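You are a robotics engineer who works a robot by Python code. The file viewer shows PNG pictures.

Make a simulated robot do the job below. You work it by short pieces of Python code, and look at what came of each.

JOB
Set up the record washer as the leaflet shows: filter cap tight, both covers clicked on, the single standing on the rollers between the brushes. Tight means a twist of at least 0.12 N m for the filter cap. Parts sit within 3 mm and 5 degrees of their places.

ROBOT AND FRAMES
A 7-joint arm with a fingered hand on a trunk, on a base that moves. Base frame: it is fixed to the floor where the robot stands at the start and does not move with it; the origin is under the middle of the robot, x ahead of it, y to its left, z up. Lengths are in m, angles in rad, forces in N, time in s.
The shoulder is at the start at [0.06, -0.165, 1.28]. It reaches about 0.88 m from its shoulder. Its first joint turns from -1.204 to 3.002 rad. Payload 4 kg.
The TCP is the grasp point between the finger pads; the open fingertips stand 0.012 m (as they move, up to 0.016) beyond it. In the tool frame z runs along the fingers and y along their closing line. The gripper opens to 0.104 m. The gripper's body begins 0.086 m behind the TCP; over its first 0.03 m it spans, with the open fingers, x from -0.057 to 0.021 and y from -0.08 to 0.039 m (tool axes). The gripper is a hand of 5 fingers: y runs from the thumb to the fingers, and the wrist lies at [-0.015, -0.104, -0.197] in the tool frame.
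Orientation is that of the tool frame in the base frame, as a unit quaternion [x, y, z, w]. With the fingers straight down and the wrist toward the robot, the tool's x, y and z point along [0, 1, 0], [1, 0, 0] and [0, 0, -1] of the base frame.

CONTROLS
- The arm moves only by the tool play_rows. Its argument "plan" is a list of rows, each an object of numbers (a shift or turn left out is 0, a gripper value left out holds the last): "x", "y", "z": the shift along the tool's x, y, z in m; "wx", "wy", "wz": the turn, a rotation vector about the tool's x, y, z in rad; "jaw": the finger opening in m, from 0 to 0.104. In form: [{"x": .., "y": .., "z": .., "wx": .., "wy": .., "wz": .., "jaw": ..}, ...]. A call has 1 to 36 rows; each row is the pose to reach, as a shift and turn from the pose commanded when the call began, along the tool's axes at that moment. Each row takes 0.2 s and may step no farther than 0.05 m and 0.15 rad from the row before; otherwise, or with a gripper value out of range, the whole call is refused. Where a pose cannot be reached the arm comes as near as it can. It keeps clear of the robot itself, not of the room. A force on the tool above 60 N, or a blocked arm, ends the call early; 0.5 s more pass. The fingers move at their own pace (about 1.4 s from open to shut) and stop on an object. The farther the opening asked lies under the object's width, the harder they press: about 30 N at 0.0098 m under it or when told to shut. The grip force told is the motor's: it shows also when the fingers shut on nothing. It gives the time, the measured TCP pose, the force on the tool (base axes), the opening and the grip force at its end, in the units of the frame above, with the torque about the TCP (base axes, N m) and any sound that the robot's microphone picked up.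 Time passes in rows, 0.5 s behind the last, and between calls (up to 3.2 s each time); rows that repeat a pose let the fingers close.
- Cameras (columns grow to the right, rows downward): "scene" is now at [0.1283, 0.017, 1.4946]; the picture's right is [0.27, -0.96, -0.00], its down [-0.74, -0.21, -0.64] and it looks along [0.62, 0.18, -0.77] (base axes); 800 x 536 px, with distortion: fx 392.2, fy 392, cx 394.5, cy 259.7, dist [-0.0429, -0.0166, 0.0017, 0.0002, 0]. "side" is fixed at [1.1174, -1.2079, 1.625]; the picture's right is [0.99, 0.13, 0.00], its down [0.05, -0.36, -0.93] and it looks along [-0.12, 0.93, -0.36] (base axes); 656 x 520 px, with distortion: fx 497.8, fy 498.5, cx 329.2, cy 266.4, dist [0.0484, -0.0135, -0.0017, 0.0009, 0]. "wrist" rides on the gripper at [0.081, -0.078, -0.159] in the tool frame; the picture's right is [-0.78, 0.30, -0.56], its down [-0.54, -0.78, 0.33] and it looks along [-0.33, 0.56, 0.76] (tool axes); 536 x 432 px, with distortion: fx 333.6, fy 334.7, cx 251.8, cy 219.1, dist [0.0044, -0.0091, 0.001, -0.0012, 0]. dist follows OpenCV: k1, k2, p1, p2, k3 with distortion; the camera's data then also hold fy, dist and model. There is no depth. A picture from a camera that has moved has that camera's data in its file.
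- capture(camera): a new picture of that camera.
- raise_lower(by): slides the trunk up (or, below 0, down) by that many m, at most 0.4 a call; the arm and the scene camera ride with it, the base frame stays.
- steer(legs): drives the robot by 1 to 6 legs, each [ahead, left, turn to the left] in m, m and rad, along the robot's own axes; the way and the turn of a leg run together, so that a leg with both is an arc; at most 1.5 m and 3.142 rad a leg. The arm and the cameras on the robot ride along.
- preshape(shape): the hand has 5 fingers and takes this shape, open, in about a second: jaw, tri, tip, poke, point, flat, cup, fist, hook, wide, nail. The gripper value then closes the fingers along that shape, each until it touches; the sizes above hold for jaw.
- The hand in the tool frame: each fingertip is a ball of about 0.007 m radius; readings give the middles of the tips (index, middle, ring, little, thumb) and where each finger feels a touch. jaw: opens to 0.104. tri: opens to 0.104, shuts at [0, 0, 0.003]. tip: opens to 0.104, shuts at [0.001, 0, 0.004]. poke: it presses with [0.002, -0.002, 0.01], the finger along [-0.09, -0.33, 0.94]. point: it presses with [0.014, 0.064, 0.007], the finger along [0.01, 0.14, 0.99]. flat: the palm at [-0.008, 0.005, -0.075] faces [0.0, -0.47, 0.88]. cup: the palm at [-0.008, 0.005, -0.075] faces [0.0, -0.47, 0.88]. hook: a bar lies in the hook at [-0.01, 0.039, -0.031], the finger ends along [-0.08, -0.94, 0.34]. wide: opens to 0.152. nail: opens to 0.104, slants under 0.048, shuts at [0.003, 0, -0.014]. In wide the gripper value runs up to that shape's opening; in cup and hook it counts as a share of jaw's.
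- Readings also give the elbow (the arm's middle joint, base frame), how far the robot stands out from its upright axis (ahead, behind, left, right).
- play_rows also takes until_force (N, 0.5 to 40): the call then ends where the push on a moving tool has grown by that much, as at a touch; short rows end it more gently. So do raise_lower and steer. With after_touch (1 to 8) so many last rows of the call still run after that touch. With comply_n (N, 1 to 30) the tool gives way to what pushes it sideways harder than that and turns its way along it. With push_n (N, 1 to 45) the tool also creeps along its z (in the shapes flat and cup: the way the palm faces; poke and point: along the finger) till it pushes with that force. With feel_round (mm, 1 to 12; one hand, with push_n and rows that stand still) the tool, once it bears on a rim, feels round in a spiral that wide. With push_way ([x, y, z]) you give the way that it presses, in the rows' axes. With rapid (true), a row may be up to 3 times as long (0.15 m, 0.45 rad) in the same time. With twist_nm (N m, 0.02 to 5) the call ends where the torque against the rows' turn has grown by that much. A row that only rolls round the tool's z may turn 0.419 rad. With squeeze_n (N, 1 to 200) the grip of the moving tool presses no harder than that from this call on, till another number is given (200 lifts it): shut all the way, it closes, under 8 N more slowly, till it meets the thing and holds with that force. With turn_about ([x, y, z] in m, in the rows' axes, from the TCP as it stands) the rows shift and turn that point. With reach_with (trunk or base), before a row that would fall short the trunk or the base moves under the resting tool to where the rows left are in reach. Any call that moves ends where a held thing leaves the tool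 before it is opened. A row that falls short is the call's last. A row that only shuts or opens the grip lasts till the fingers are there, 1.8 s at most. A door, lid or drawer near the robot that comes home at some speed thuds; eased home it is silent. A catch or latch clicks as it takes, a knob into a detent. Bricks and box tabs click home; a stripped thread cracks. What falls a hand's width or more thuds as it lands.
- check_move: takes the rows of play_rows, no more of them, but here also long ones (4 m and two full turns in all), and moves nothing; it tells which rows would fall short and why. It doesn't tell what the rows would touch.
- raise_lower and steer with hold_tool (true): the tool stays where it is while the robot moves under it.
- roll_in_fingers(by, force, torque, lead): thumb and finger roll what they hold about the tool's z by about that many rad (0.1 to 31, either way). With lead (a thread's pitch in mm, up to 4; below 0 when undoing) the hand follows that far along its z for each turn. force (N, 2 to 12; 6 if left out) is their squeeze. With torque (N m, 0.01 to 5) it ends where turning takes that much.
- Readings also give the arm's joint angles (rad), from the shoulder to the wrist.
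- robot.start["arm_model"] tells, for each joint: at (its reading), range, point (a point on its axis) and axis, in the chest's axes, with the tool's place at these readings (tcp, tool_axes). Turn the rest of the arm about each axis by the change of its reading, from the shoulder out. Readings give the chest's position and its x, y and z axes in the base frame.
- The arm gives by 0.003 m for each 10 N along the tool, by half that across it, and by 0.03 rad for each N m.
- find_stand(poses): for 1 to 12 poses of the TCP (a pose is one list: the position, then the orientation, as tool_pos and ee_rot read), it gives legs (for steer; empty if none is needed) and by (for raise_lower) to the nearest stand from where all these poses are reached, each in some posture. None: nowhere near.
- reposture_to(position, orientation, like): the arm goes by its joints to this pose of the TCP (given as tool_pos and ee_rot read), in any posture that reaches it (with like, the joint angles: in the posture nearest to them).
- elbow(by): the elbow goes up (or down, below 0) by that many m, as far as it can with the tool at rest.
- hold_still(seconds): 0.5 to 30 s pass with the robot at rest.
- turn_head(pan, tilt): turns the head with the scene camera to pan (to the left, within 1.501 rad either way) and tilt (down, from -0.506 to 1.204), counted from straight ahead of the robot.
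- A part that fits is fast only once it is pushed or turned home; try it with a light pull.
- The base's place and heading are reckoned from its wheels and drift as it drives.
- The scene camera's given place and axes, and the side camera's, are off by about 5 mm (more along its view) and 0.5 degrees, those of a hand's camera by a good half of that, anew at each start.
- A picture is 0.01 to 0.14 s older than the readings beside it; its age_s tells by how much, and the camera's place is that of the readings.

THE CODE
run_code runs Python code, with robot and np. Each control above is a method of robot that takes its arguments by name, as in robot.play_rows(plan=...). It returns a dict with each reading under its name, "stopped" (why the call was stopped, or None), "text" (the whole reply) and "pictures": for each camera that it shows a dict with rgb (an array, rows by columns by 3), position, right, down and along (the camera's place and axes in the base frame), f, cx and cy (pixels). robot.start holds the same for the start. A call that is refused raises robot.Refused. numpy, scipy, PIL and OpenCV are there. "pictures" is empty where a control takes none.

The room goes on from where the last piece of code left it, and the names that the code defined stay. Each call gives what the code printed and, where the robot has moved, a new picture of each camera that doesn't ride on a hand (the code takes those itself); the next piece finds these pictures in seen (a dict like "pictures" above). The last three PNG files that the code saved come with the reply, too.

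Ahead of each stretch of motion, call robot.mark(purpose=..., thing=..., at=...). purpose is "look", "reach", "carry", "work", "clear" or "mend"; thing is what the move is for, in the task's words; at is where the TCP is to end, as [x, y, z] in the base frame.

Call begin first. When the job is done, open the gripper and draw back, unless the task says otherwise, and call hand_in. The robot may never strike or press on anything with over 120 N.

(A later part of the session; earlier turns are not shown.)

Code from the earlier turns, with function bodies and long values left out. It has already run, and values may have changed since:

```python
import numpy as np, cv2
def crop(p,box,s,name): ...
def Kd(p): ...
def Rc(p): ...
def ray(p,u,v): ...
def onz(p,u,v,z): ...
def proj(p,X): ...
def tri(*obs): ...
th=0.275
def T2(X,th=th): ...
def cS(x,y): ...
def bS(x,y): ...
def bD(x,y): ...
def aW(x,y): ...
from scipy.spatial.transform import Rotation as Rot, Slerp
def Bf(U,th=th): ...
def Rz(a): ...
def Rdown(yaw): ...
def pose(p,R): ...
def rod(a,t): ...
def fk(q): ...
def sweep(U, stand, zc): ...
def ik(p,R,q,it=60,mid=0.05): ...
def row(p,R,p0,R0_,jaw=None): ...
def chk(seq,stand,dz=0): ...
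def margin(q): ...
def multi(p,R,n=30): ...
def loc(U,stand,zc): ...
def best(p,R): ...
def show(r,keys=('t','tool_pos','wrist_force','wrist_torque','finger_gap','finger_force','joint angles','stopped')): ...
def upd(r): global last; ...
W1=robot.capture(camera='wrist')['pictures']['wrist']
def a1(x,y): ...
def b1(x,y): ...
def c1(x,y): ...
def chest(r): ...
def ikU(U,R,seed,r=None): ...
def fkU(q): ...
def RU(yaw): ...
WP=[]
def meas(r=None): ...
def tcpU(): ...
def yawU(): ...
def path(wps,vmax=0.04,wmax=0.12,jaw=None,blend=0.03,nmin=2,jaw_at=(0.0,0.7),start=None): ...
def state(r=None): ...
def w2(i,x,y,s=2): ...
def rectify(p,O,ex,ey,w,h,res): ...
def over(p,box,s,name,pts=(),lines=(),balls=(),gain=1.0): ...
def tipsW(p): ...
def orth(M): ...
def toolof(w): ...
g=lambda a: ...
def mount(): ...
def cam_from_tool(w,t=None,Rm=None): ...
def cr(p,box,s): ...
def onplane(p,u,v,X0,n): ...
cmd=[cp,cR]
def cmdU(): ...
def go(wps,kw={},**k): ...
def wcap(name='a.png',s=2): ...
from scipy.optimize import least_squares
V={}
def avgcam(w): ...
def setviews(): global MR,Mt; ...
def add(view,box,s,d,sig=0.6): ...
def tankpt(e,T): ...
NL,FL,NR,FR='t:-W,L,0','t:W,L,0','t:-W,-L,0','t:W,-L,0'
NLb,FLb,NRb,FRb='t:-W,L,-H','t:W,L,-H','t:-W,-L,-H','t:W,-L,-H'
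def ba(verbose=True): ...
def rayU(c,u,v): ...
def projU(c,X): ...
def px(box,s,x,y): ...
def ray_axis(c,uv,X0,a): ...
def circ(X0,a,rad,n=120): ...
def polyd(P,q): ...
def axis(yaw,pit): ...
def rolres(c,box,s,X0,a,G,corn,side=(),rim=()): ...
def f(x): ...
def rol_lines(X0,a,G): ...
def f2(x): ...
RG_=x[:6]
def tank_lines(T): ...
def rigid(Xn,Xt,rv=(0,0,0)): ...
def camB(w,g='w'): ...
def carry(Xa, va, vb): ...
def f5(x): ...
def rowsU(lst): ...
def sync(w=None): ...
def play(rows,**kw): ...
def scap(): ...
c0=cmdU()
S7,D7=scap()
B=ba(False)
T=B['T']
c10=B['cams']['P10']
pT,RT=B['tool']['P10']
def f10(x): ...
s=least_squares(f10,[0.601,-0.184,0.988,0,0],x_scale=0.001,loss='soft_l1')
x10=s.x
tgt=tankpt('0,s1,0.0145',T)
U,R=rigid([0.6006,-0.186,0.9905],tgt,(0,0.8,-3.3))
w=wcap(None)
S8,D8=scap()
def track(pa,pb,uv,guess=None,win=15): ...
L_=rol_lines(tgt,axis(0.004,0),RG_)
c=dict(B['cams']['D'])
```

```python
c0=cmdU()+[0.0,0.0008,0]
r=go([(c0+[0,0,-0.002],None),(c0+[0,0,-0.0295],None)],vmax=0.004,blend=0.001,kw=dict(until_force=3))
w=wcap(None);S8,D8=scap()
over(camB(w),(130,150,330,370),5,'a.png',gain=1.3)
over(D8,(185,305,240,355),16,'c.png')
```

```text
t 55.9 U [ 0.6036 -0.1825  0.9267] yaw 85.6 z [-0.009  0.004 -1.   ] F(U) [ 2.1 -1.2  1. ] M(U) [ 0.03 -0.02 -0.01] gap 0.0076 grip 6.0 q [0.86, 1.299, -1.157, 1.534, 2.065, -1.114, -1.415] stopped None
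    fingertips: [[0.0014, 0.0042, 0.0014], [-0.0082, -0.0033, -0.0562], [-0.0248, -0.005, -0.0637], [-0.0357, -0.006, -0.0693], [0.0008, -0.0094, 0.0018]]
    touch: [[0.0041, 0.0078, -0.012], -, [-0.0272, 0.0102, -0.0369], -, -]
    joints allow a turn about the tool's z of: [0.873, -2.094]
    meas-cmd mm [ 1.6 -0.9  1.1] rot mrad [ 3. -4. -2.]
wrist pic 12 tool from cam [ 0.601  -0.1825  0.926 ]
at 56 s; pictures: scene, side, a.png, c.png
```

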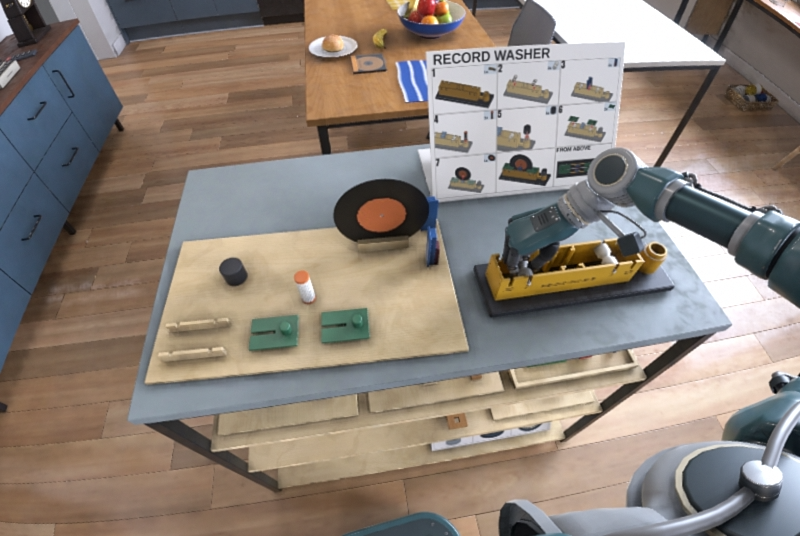

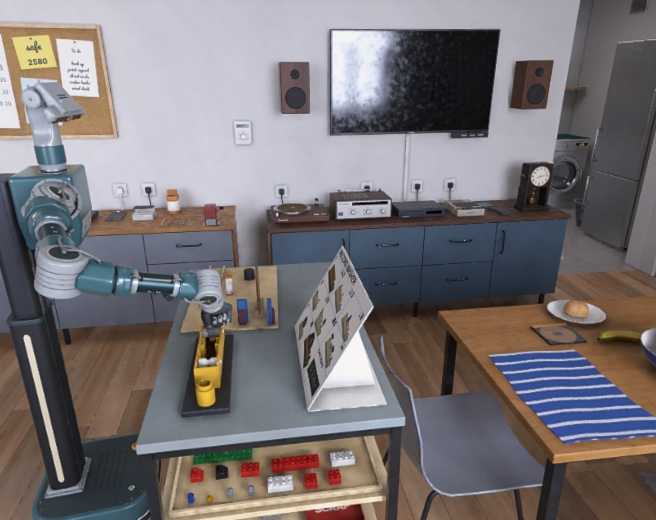

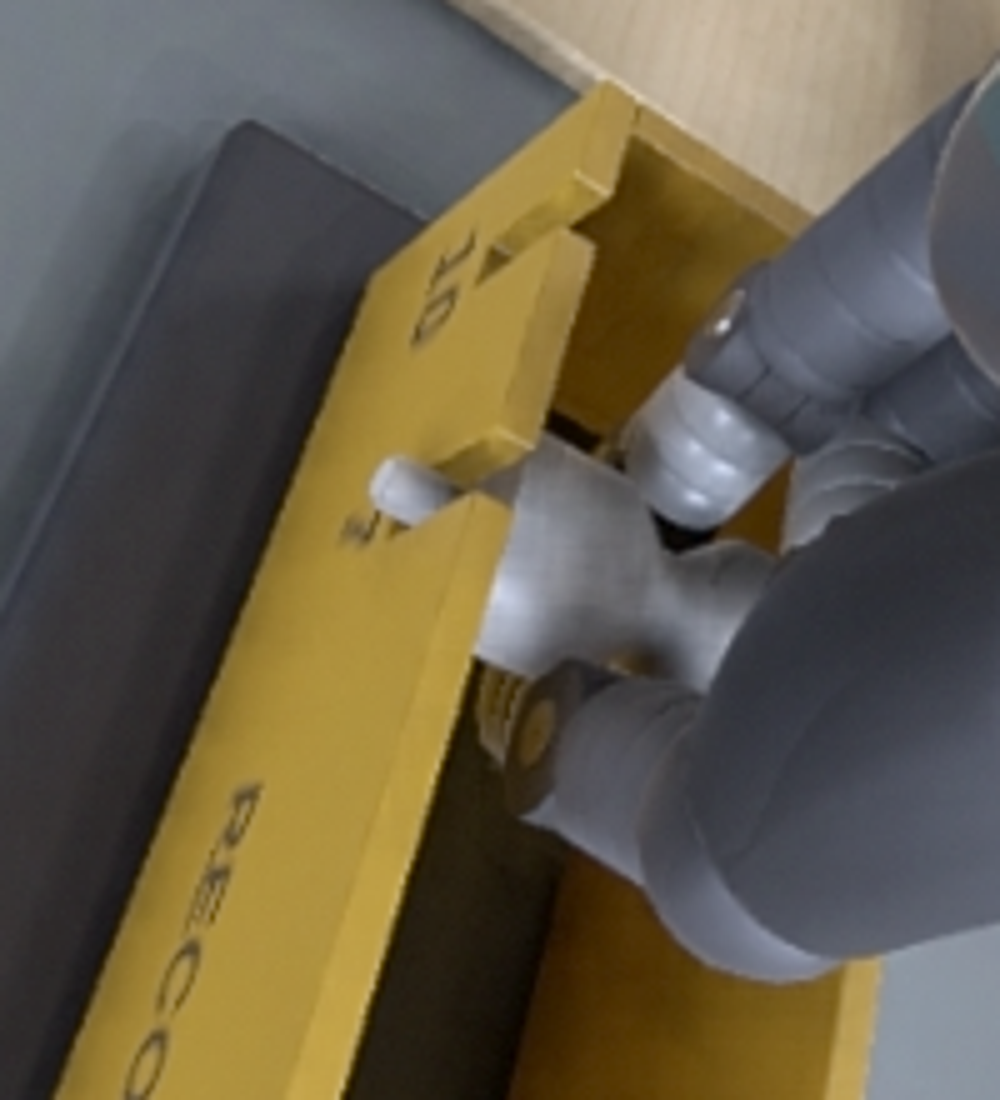

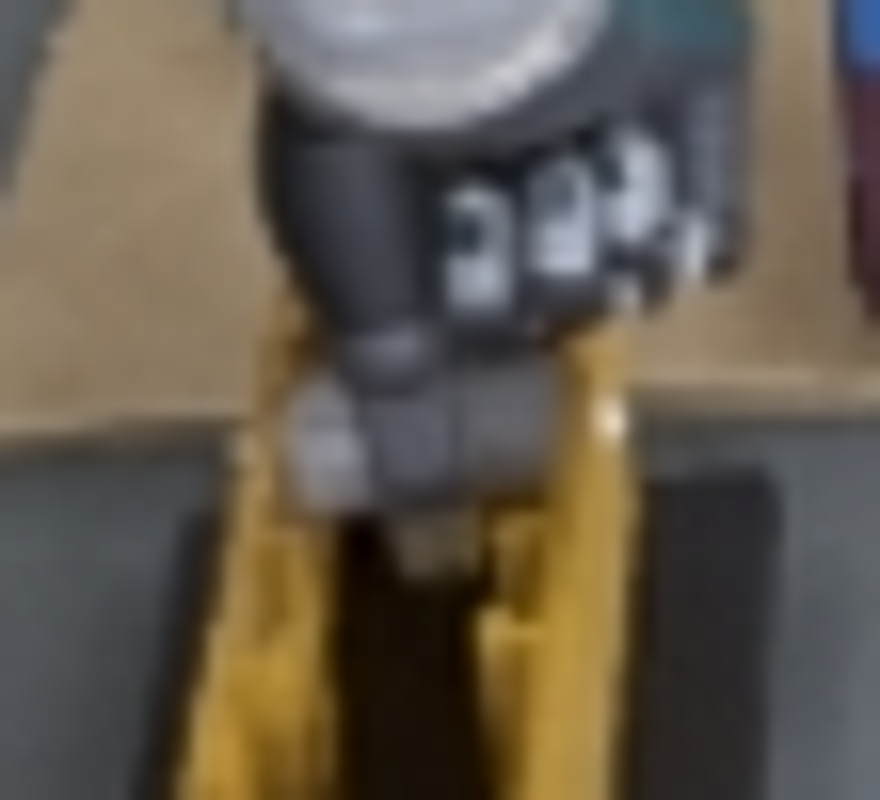

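```python
c0=cmdU()
robot.mark(purpose='clear',thing='second roller',at=list(Bf(c0+[0,0,0.1])))
r=play(rowsU([(c0+[0,0,0.001],None,0.021),(c0+[0,-0.0005,0.003],None,0.021),(c0+[0,-0.001,0.005],None,0.021),(c0+[0,-0.001,0.010],None,0.023),(c0+[0,-0.001,0.018],None,0.024),(c0+[0,-0.001,0.032],None,0.026),(c0+[0,-0.001,0.055],None,0.03),(c0+[0.004,0.004,0.08],None,0.04),(c0+[0.012,0.018,0.10],None,0.06),(c0+[0.018,0.03,0.108],None,0.08)]))
w=wcap(s=2);S9,D9=scap()
over(WP[4],(290,70,420,170),9,'b.png',gain=1.3)
over(W1,(140,170,240,270),10,'c.png',gain=1.3)
```

```text
t 58.5 U [ 0.62   -0.1527  1.0359] yaw 85.6 z [-0.009  0.004 -1.   ] F(U) [ 0.  -0.6  0.9] M(U) [ 0.01 -0.    0.  ] gap 0.0784 grip 0.0 q [1.03, 1.288, -1.047, 1.628, 2.014, -1.304, -1.166] stopped None
    fingertips: [[-0.0005, 0.0466, 0.0045], [-0.008, -0.003, -0.0474], [-0.0252, -0.0069, -0.0556], [-0.0352, -0.0082, -0.0617], [0.0002, -0.0478, 0.0028]]
    joints allow a turn about the tool's z of: [3.665, -2.094]
    meas-cmd mm [ 0.  -1.1  2.3] rot mrad [ 3. -4. -2.]
wrist pic 13 tool from cam [ 0.6195 -0.1523  1.0349]
at 58 s; pictures: scene, side, a.png, b.png, c.png
```

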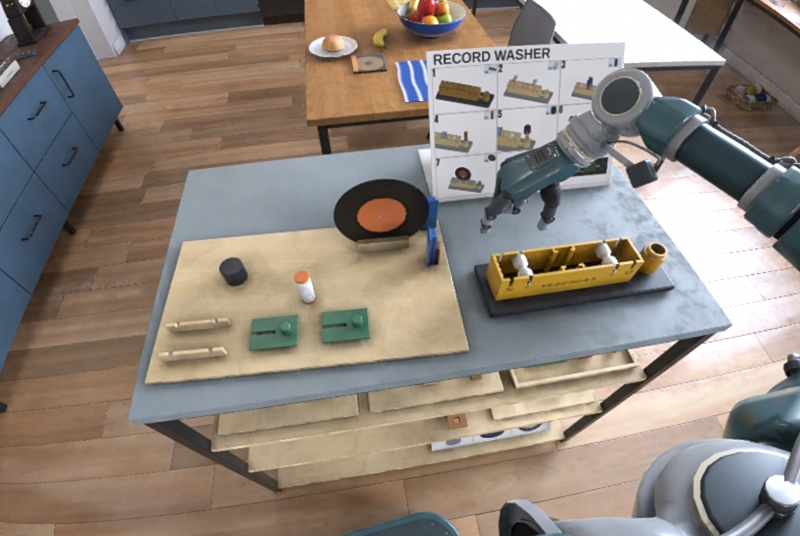

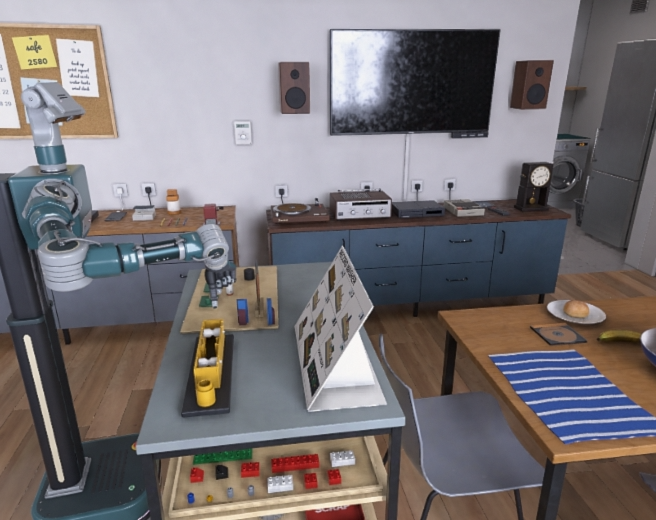

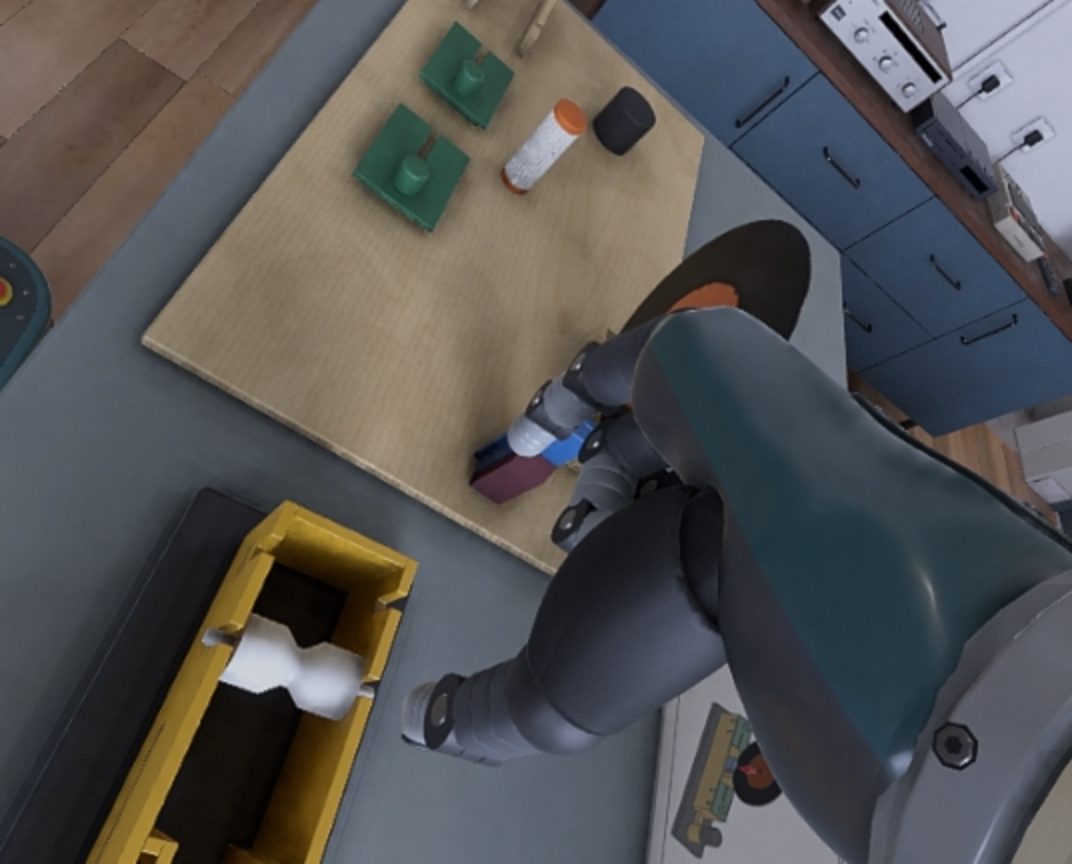

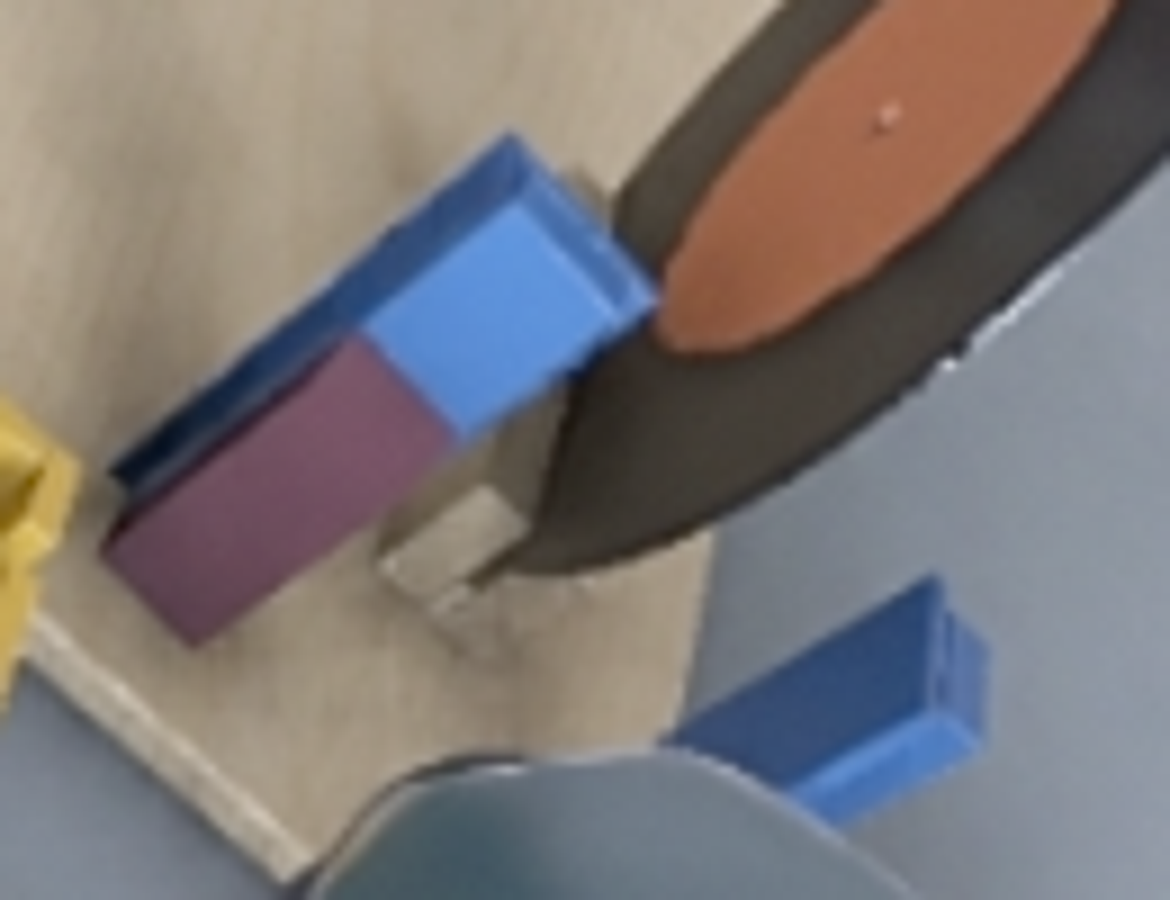

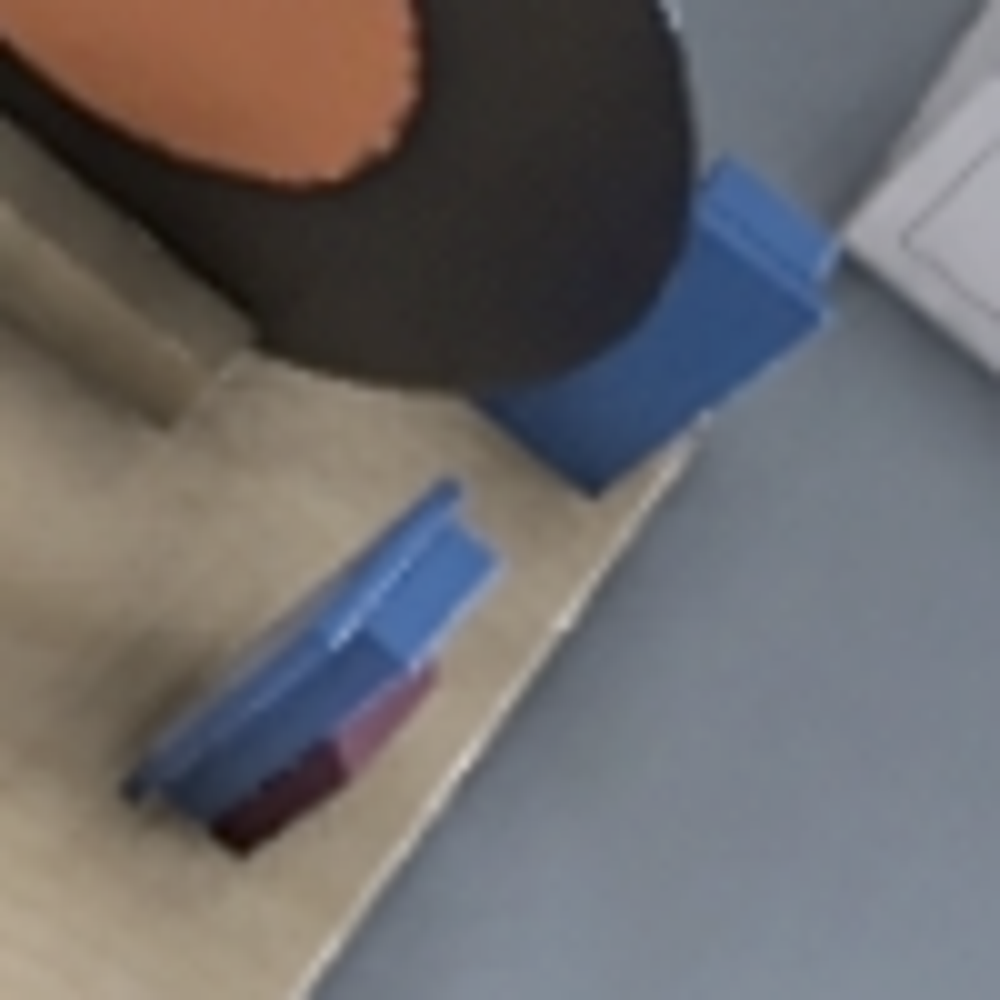

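```python
BK=['fw','ft','bw','bt','pt','ph','H']
def brpt(e,G,X0,R):
    return X0+R@np.array(eval(e,{},G))   # (n,w,z)
oA=[('P4',(290,70),9,{'0,-fw,H':(510,130),'bt,-bw,H':(517,200),'bt,bw,H':(617,318),'ft,fw,H':(660,300),'pt,-bw,ph':(358,338),'pt,bw,ph':(457,438),'pt,-bw,0':(100,552),'pt,bw,0':(197,647),'0,-fw,0':(108,472)}),
('W1',(140,170),10,{'0,fw,H':(448,478),'ft,fw,H':(465,490),'bt,bw,H':(507,560),'bt,-bw,H':(408,670),'ft,-bw,H':(368,630),'0,-fw,H':(322,635),'pt,bw,ph':(440,672),'pt,-bw,ph':(352,772),'pt,-bw,0':(245,857),'0,-fw,0':(120,792)}),
('S1',(320,165),8,{'0,fw,H':(872,481),'bt,bw,H':(930,497),'bt,-bw,H':(937,565),'0,-fw,0':(858,803),'pt,-bw,0':(947,788),'pt,-bw,ph':(960,660),'pt,bw,ph':(953,600)})]
oB=[('P4',(290,70),9,{'0,fw,H':(932,572),'0,-fw,H':(925,712),'bt,bw,H':(992,648),'bt,-bw,H':(985,745)}),
('W1',(140,170),10,{'bt,bw,H':(725,153),'bt,-bw,H':(840,245),'0,-fw,H':(825,318),'0,-fw,0':(597,495)}),
('S1',(320,165),8,{'0,-fw,H':(952,275),'bt,-bw,H':(918,243),'0,fw,0':(815,515)})]
def brres(obs,G,X0,R,cams=None):
    o=[]
    for v,box,s,d in obs:
        c=v if isinstance(v,dict) else B['cams'][v]
        o+=list((projU(c,[brpt(e,G,X0,R) for e in d])-np.array([px(box,s,*q) for q in d.values()])).ravel())
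    return o
def fb(x):
    G=dict(zip(BK,x[:7]))
    return np.array(brres(oA,G,np.r_[x[7:9],x[13]],Rz(x[9]))+brres(oB,G,np.r_[x[10:12],x[13]],Rz(x[12])))
s=least_squares(fb,[0.016,0.003,0.011,0.012,0.02,0.055,0.085,0.684,-0.03,-1.57,0.762,-0.05,0,0.888],x_scale=0.001,loss='soft_l1');xb=s.x
GB=dict(zip(BK,xb[:7]));print({k:round(float(v),4) for k,v in GB.items()},'A',xb[7:9],np.degrees(xb[9]),'B',xb[10:12],np.degrees(xb[12]),'z',xb[13],'rms',np.sqrt((s.fun**2).mean()))
def br_lines(X0,R,G=None):
    G=G or GB;L=[]
    def pl(*e): L.append(np.array([brpt(k,G,X0,R) for k in e])@Rz(th).T)
    for z in('0','H'): pl(*[f'{a},{z}' for a in('0,-fw','0,fw','ft,fw','ft,bw','bt,bw','bt,-bw','ft,-bw','ft,-fw','0,-fw')])
    for z in('0','ph'): pl(*[f'{a},{z}' for a in('bt,bw','pt,bw','pt,-bw','bt,-bw')])
    for a in('0,-fw','0,fw','bt,bw','bt,-bw'): pl(a+',0',a+',H')
    for a in('pt,bw','pt,-bw'): pl(a+',0',a+',ph')
    return L
L_=br_lines(np.r_[xb[7:9],xb[13]],Rz(xb[9]))+br_lines(np.r_[xb[10:12],xb[13]],Rz(xb[12]))
over(B['cams']['P4'],(290,70,420,170),9,'a.png',gain=1.3,lines=L_)
over(B['cams']['P5'],(215,120,335,240),9,'b.png',gain=1.3)
over(B['cams']['P4'],(200,150,290,250),11,'c.png',gain=1.3)
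```

```text
{'fw': 0.0153, 'ft': 0.0034, 'bw': 0.0107, 'bt': 0.0127, 'pt': 0.0194, 'ph': 0.053, 'H': 0.0813} A [ 0.683  -0.0316] -95.79770153797577 B [ 0.7608 -0.0505] 0.969091120814369 z 0.8899331772623266 rms 0.6991893615952189
at 58 s; pictures: a.png, b.png, c.png
```

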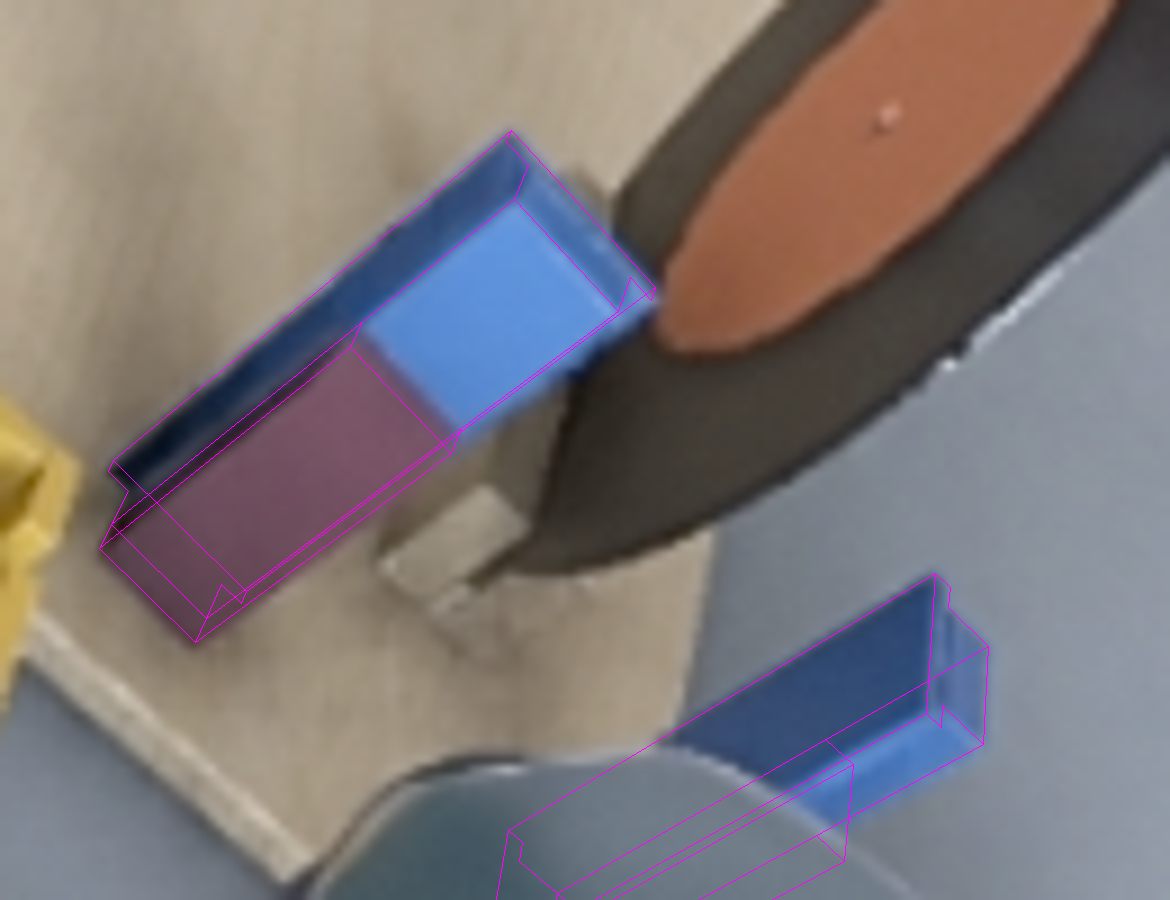

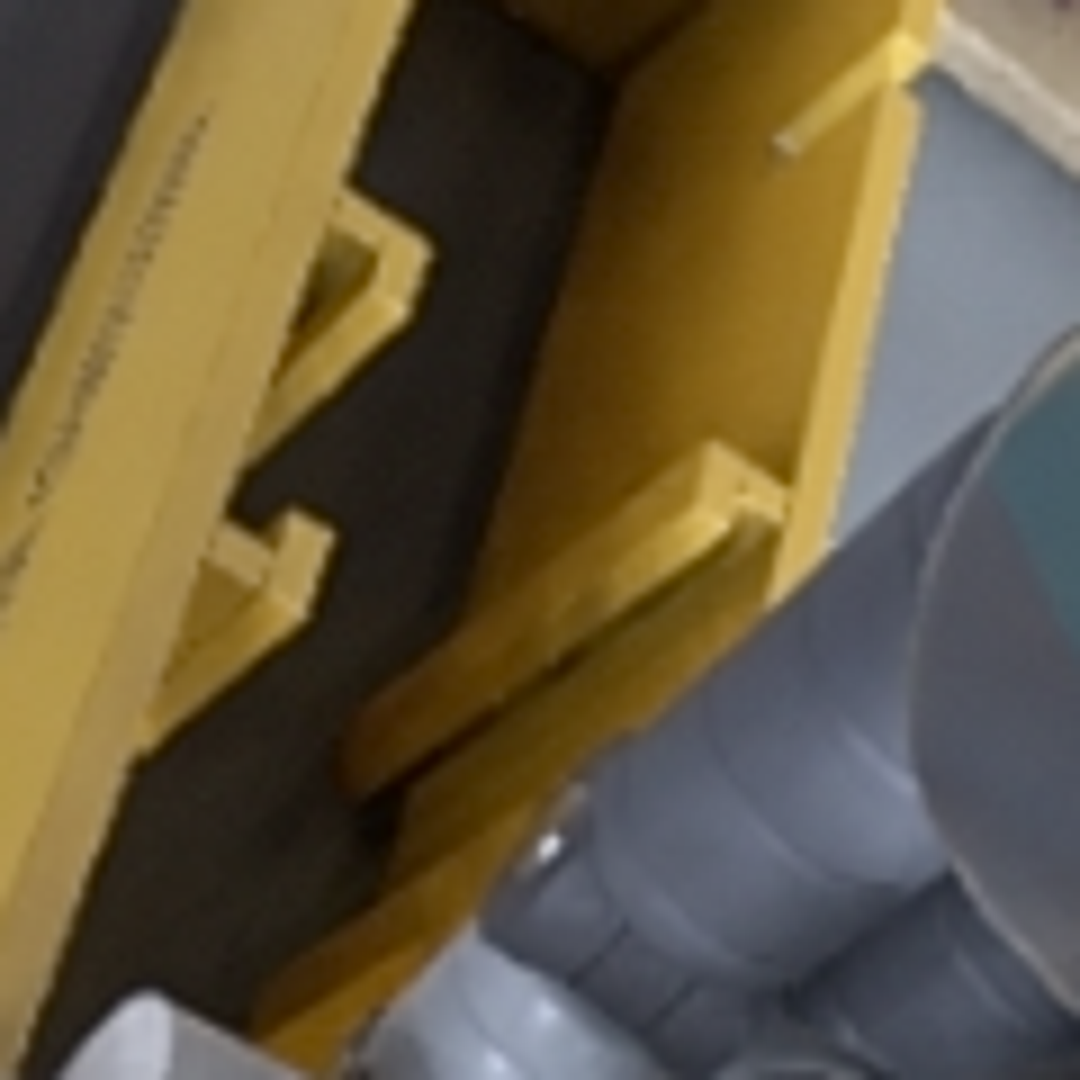

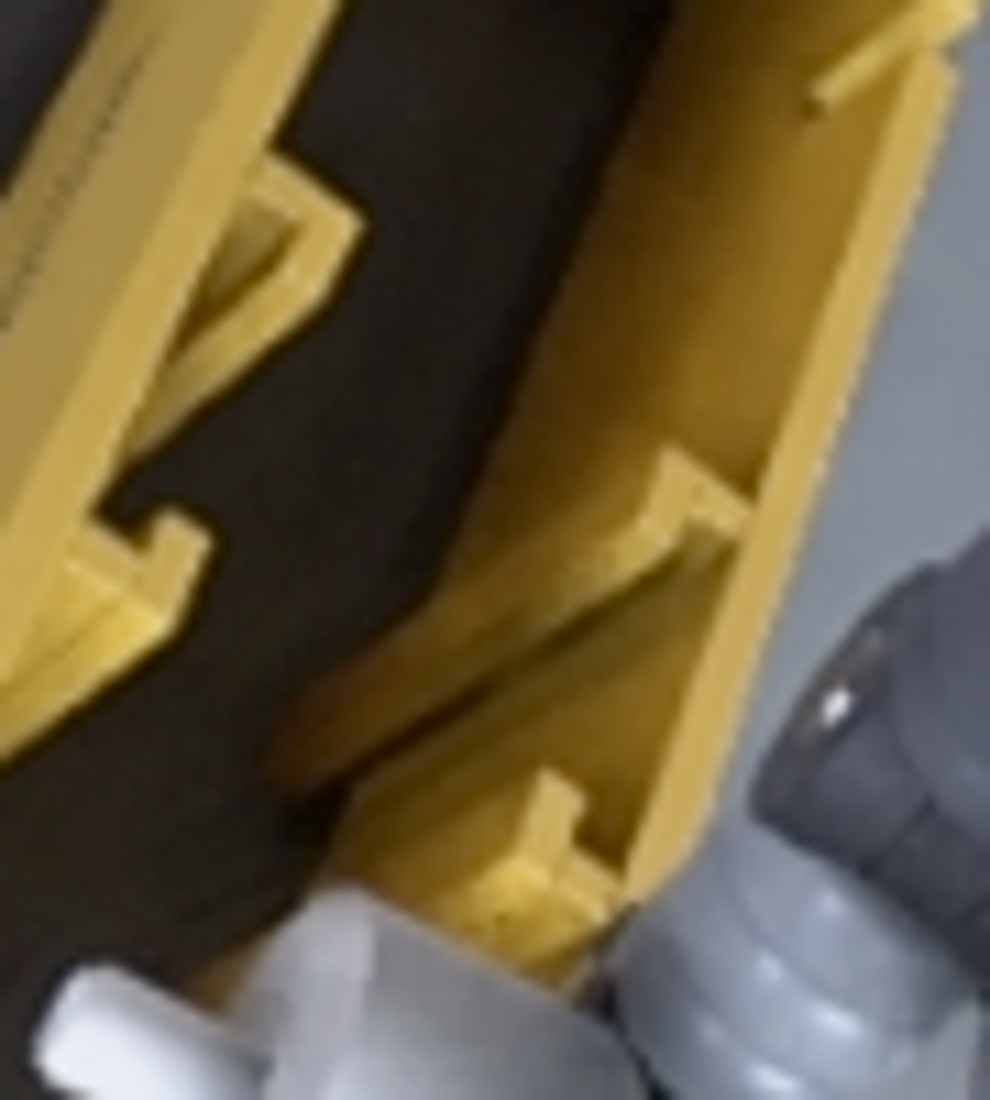

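```python
setviews()
def edgepts(c,curveU,rng_px=4,pol=None,step=1,minmag=12):
    """subpixel edges near a projected curve; returns index, uv"""
    uv=projU(c,curveU);tg=np.gradient(uv,axis=0);tg/=np.linalg.norm(tg,axis=1)[:,None]+1e-9;n=np.c_[-tg[:,1],tg[:,0]]
    im=cv2.GaussianBlur(c['rgb'].astype(np.float32),(0,0),0.6);ts=np.arange(-rng_px,rng_px+0.01,0.25);out=[]
    for i in range(0,len(uv),step):
        P_=(uv[i]+ts[:,None]*n[i]).astype(np.float32)
        if P_.min()<1 or P_[:,0].max()>im.shape[1]-2 or P_[:,1].max()>im.shape[0]-2: continue
        v=cv2.remap(im,P_[None,:,0],P_[None,:,1],cv2.INTER_CUBIC)[0];d=np.linalg.norm(v[4:]-v[:-4],axis=1);j=np.argmax(d)
        if d[j]>minmag and 0<j<len(d)-1: out.append((i,uv[i]+ts[j+2]*n[i]))
    return out
def reccurve(x,rad=None): return circ(x[:3],axis(x[3],x[4]),rad or x[5],90)
xr=np.array([0.7334,0.0465,0.976,-0.03,0,0.0875])
cs=[B['cams'][k] for k in('W1','P4','P5','S1','S','S7')]
for it,rp in enumerate((5,3,2)):
    E=[(c,[q for i,q in edgepts(c,reccurve(xr),rp,minmag=25)]) for c in cs]
    def fr(x):
        o=[]
        for c,qs in E:
            Pc=projU(c,reccurve(x));o+=[polyd(Pc,q) for q in qs]
        return np.array(o)
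    s=least_squares(fr,xr,x_scale=0.001,loss='cauchy',f_scale=0.7);xr=s.x
print(xr[:3],np.degrees(xr[3:5]),xr[5],np.median(np.abs(s.fun)))
L_=[reccurve(xr)@Rz(th).T]
over(B['cams']['W1'],(80,90,240,270),6,'a.png',gain=1.3,lines=L_)
over(B['cams']['P4'],(290,10,470,170),6,'b.png',gain=1.3,lines=L_)
def RT_(yaw,tilt=0,nod=0):
    """tilt>0: hand body leans toward tool +x (camera side); nod>0: body leans toward the fingers' side"""
    return RU(yaw)@Rot.from_rotvec([0,-np.radians(tilt),0]).as_matrix()@Rot.from_rotvec([np.radians(nod),0,0]).as_matrix()
print((Rz(-th)@RT_(0,20))[:,2],(Rz(-th)@RT_(0,0,20))[:,2])
for nm,seq in {'B':[([0.7,-0.12,1.05],RT_(40,-12)),([0.767,-0.08,1.02],RT_(1,-25)),([0.767,-0.052,0.96],RT_(1,-25)),([0.767,-0.07,1.08],RT_(1,-25)),([0.585,-0.263,1.05],RT_(0,-25)),([0.585,-0.263,0.965],RT_(0,-25)),([0.585,-0.263,1.03],RT_(0,-25)),([0.66,-0.06,1.03],RT_(84,25)),([0.682,-0.038,0.96],RT_(84,25)),([0.67,-0.05,1.06],RT_(84,25)),([0.617,-0.263,1.05],RT_(0,25)),([0.617,-0.263,0.965],RT_(0,25))]}.items():
    print(nm,robot.check_move(plan=[row(Bf(U),R,*cmd) for U,R in seq])['text'])
```

```text
[0.7345 0.046  0.9756] [-2.2778  1.1451] 0.08726946810652708 0.2408566566681375
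[ 0.     -0.342  -0.9397] [-0.342   0.     -0.9397]
B every row is in reach
fingertips at the last pose, as now bent (base frame): [[0.711, -0.076, 0.962], [0.659, -0.076, 1.011], [0.659, -0.088, 1.027], [0.66, -0.095, 1.037], [0.62, -0.101, 0.963]]
at 58 s; pictures: scene, side, a.png, b.png
```

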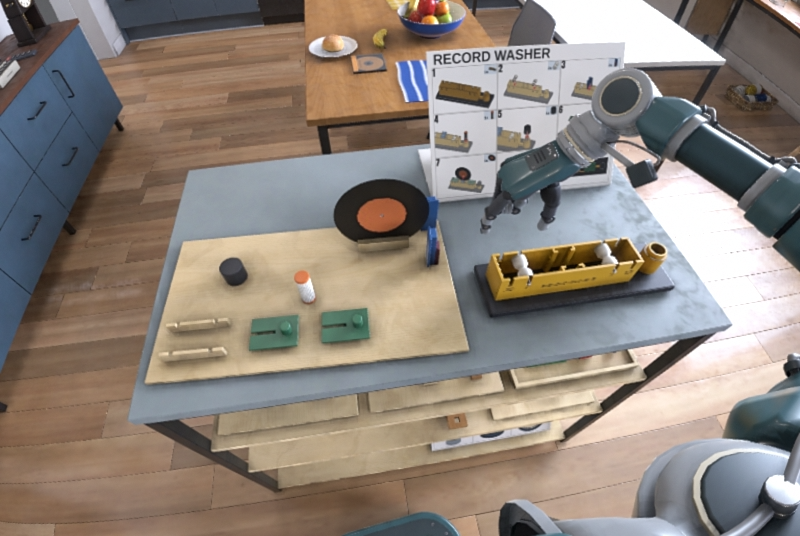

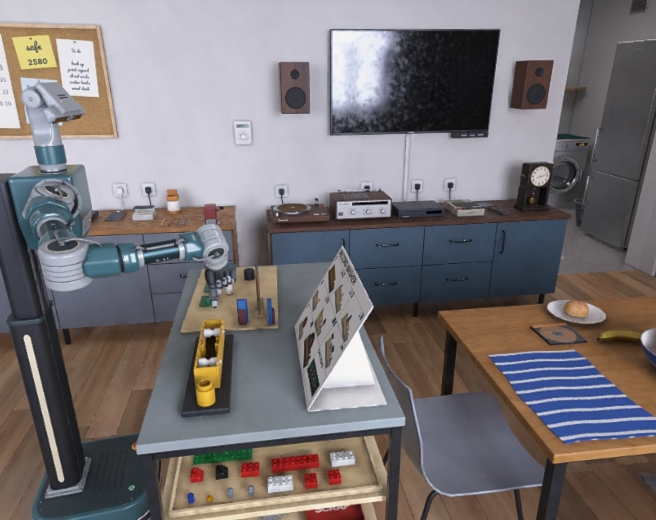

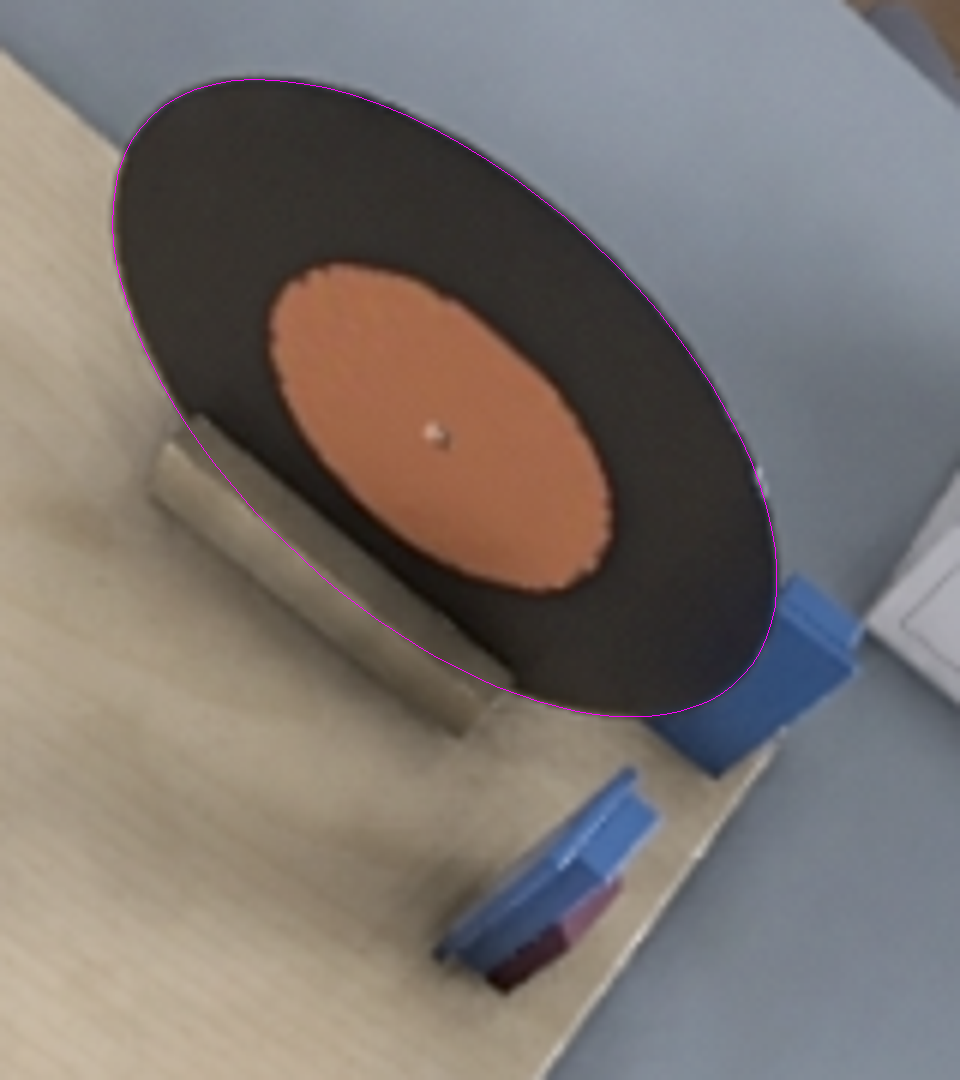

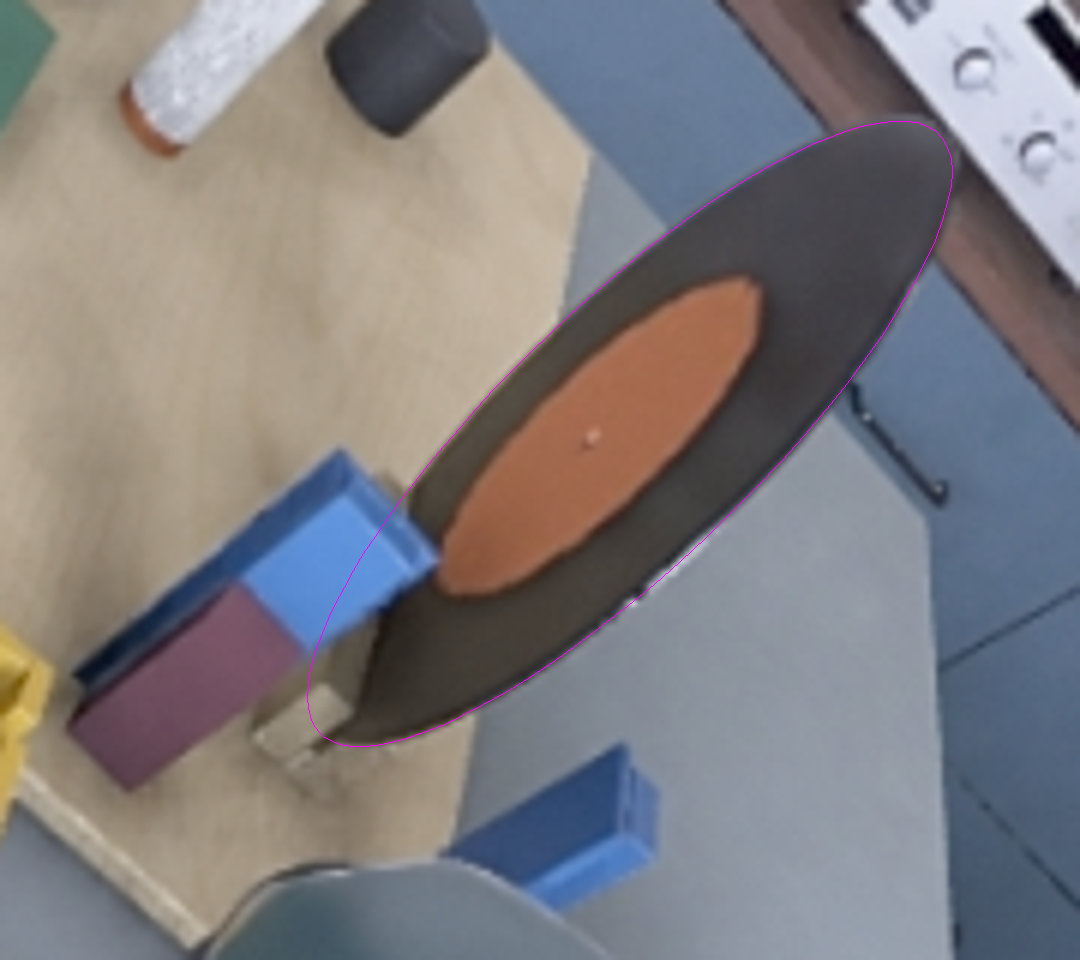

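```python
def hand_spheres(gap):
    d=gap/2+0.008;S_=[]
    def chain(c,n=4):
        for (a,ra),(b,rb) in zip(c[:-1],c[1:]):
            for t in np.linspace(0,1,n): S_.append(np.r_[np.array(a)*(1-t)+np.array(b)*t,ra*(1-t)+rb*t])
    chain([((0,-d,0.003),0.008),((0,-d*0.85-0.010,-0.017),0.0095),((0.001,-d*0.6-0.022,-0.045),0.013),((0.004,-0.042,-0.09),0.02)])
    chain([((0,d,0.004),0.0075),((0,d*0.85+0.012,-0.008),0.008),((0.002,d*0.6+0.028,-0.028),0.009),((0.006,0.04,-0.075),0.012)])
    for x,z in((-0.011,-0.036),(-0.028,-0.042),(-0.045,-0.05)):
        chain([((x,-0.005,z-0.012),0.008),((x,0.012,z-0.002),0.008),((x,0.036,z-0.006),0.009),((x,0.035,-0.08),0.012)])
    for x in(-0.04,-0.018,0.004):
        chain([((x,0.022,-0.09),0.019),((x,-0.05,-0.125),0.022),((-0.015,-0.104,-0.197),0.04)])
    S_.append(np.array([0.088,-0.088,-0.172,0.03]))
    return np.array(S_)
def d_disc(X,xr=None):
    x=REC if xr is None else xr;a=axis(x[3],x[4]);d=X-x[:3];h=d@a;rr=np.linalg.norm(d-h[:,None]*a,axis=1);return np.hypot(h,np.maximum(rr-x[5],0))-0.001
def d_box(X,lo,hi): return np.linalg.norm(np.maximum(np.maximum(np.array(lo)-X,X-np.array(hi)),0),axis=1)
REC=xr.copy()
OBST={'record':d_disc,'brushA':lambda X:d_box(X,[0.666,-0.052,0.88],[0.7,-0.03,0.972]),'leaflet':lambda X:np.hypot(np.maximum(-((X[:,0]-0.841)*0.866-(X[:,2]-0.887)*0.5),0),np.maximum(X[:,1]+0.075,0)),
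 'filter':lambda X:d_box(X,[0.62,0.183,0.88],[0.644,0.207,0.958]),'table':lambda X:X[:,2]-0.888}
def clear(rows,gap,obst=None):
    H=hand_spheres(gap);out={}
    for i,l in enumerate(rows):
        p=cmd[0]+cmd[1]@np.array([l[k] for k in 'xyz']);R=cmd[1]@Rot.from_rotvec([l[k] for k in('wx','wy','wz')]).as_matrix()
        X=(p+H[:,:3]@R.T)@Rz(th)
        for k,f_ in (obst or OBST).items():
            d=f_(X)-H[:,3];j=np.argmin(d)
            if k not in out or d[j]<out[k][0]: out[k]=(round(float(d[j]),4),i,H[j,:3].round(3).tolist())
    return out
RB=RT_(1,-25);zB=(Rz(-th)@RB)[:,2];GBp=np.array([0.7672,-0.0515,0.9612])-0.003*zB
wps=[([0.71,-0.135,1.04],RT_(30,-16)),(GBp-0.06*zB,RB),(GBp-0.035*zB,RB)]
print(clear(path(wps,start=tuple(cmd)),0.05),clear(path(wps+[(GBp,RB)],start=tuple(cmd)),0.028))
```

```text
{'record': (0.0182, 15, [0.0, -0.033, 0.003]), 'brushA': (0.035, 15, [0.0, -0.033, 0.003]), 'leaflet': (0.079, 15, [0.0, 0.04, -0.008]), 'filter': (0.26, 15, [0.0, -0.033, 0.003]), 'table': (0.0965, 15, [0.0, 0.033, 0.004])} {'record': (0.0087, 15, [0.0, -0.024, -0.004]), 'brushA': (0.0307, 15, [0.0, -0.029, -0.017]), 'leaflet': (0.0717, 15, [0.002, 0.041, -0.028]), 'filter': (0.2478, 15, [0.0, -0.022, 0.003]), 'table': (0.0648, 15, [0.0, 0.022, 0.004])}
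at 58 s; pictures: none, as the robot has not moved
```

```python
robot.mark(purpose='reach',thing='first brush',at=list(Bf(GBp)))
r=go(wps,jaw=0.028,blend=0.025)
w=wcap(s=2);S10,D10=scap();setviews()
L_=br_lines(np.r_[xb[7:9],xb[13]],Rz(xb[9]))+br_lines(np.r_[xb[10:12],xb[13]],Rz(xb[12]))+[reccurve(REC)@Rz(th).T]
over(camB(w),(100,190,300,390),5,'b.png',gain=1.3,lines=L_)
```

```text
t 62.2 U [ 0.7685 -0.0688  0.9962] yaw 1.4 z [-0.009  0.423 -0.906] F(U) [-0.7 -0.9  0.2] M(U) [ 0.03 -0.04 -0.01] gap 0.0257 grip 0.1 q [1.108, 1.065, -1.257, 1.56, 1.309, -0.71, 0.717] stopped None
    fingertips: [[0.0018, 0.0208, 0.004], [-0.009, -0.0043, -0.0472], [-0.0243, -0.0073, -0.055], [-0.0366, -0.0088, -0.0618], [0.0004, -0.0218, 0.0024]]
    joints allow a turn about the tool's z of: [2.443, -1.745]
    meas-cmd mm [ 1.  -1.2  0.6] rot mrad [ 0. -1.  7.]
wrist pic 14 tool from cam [ 0.7681 -0.069   0.9978]
at 62 s; pictures: scene, side, a.png, b.png
```

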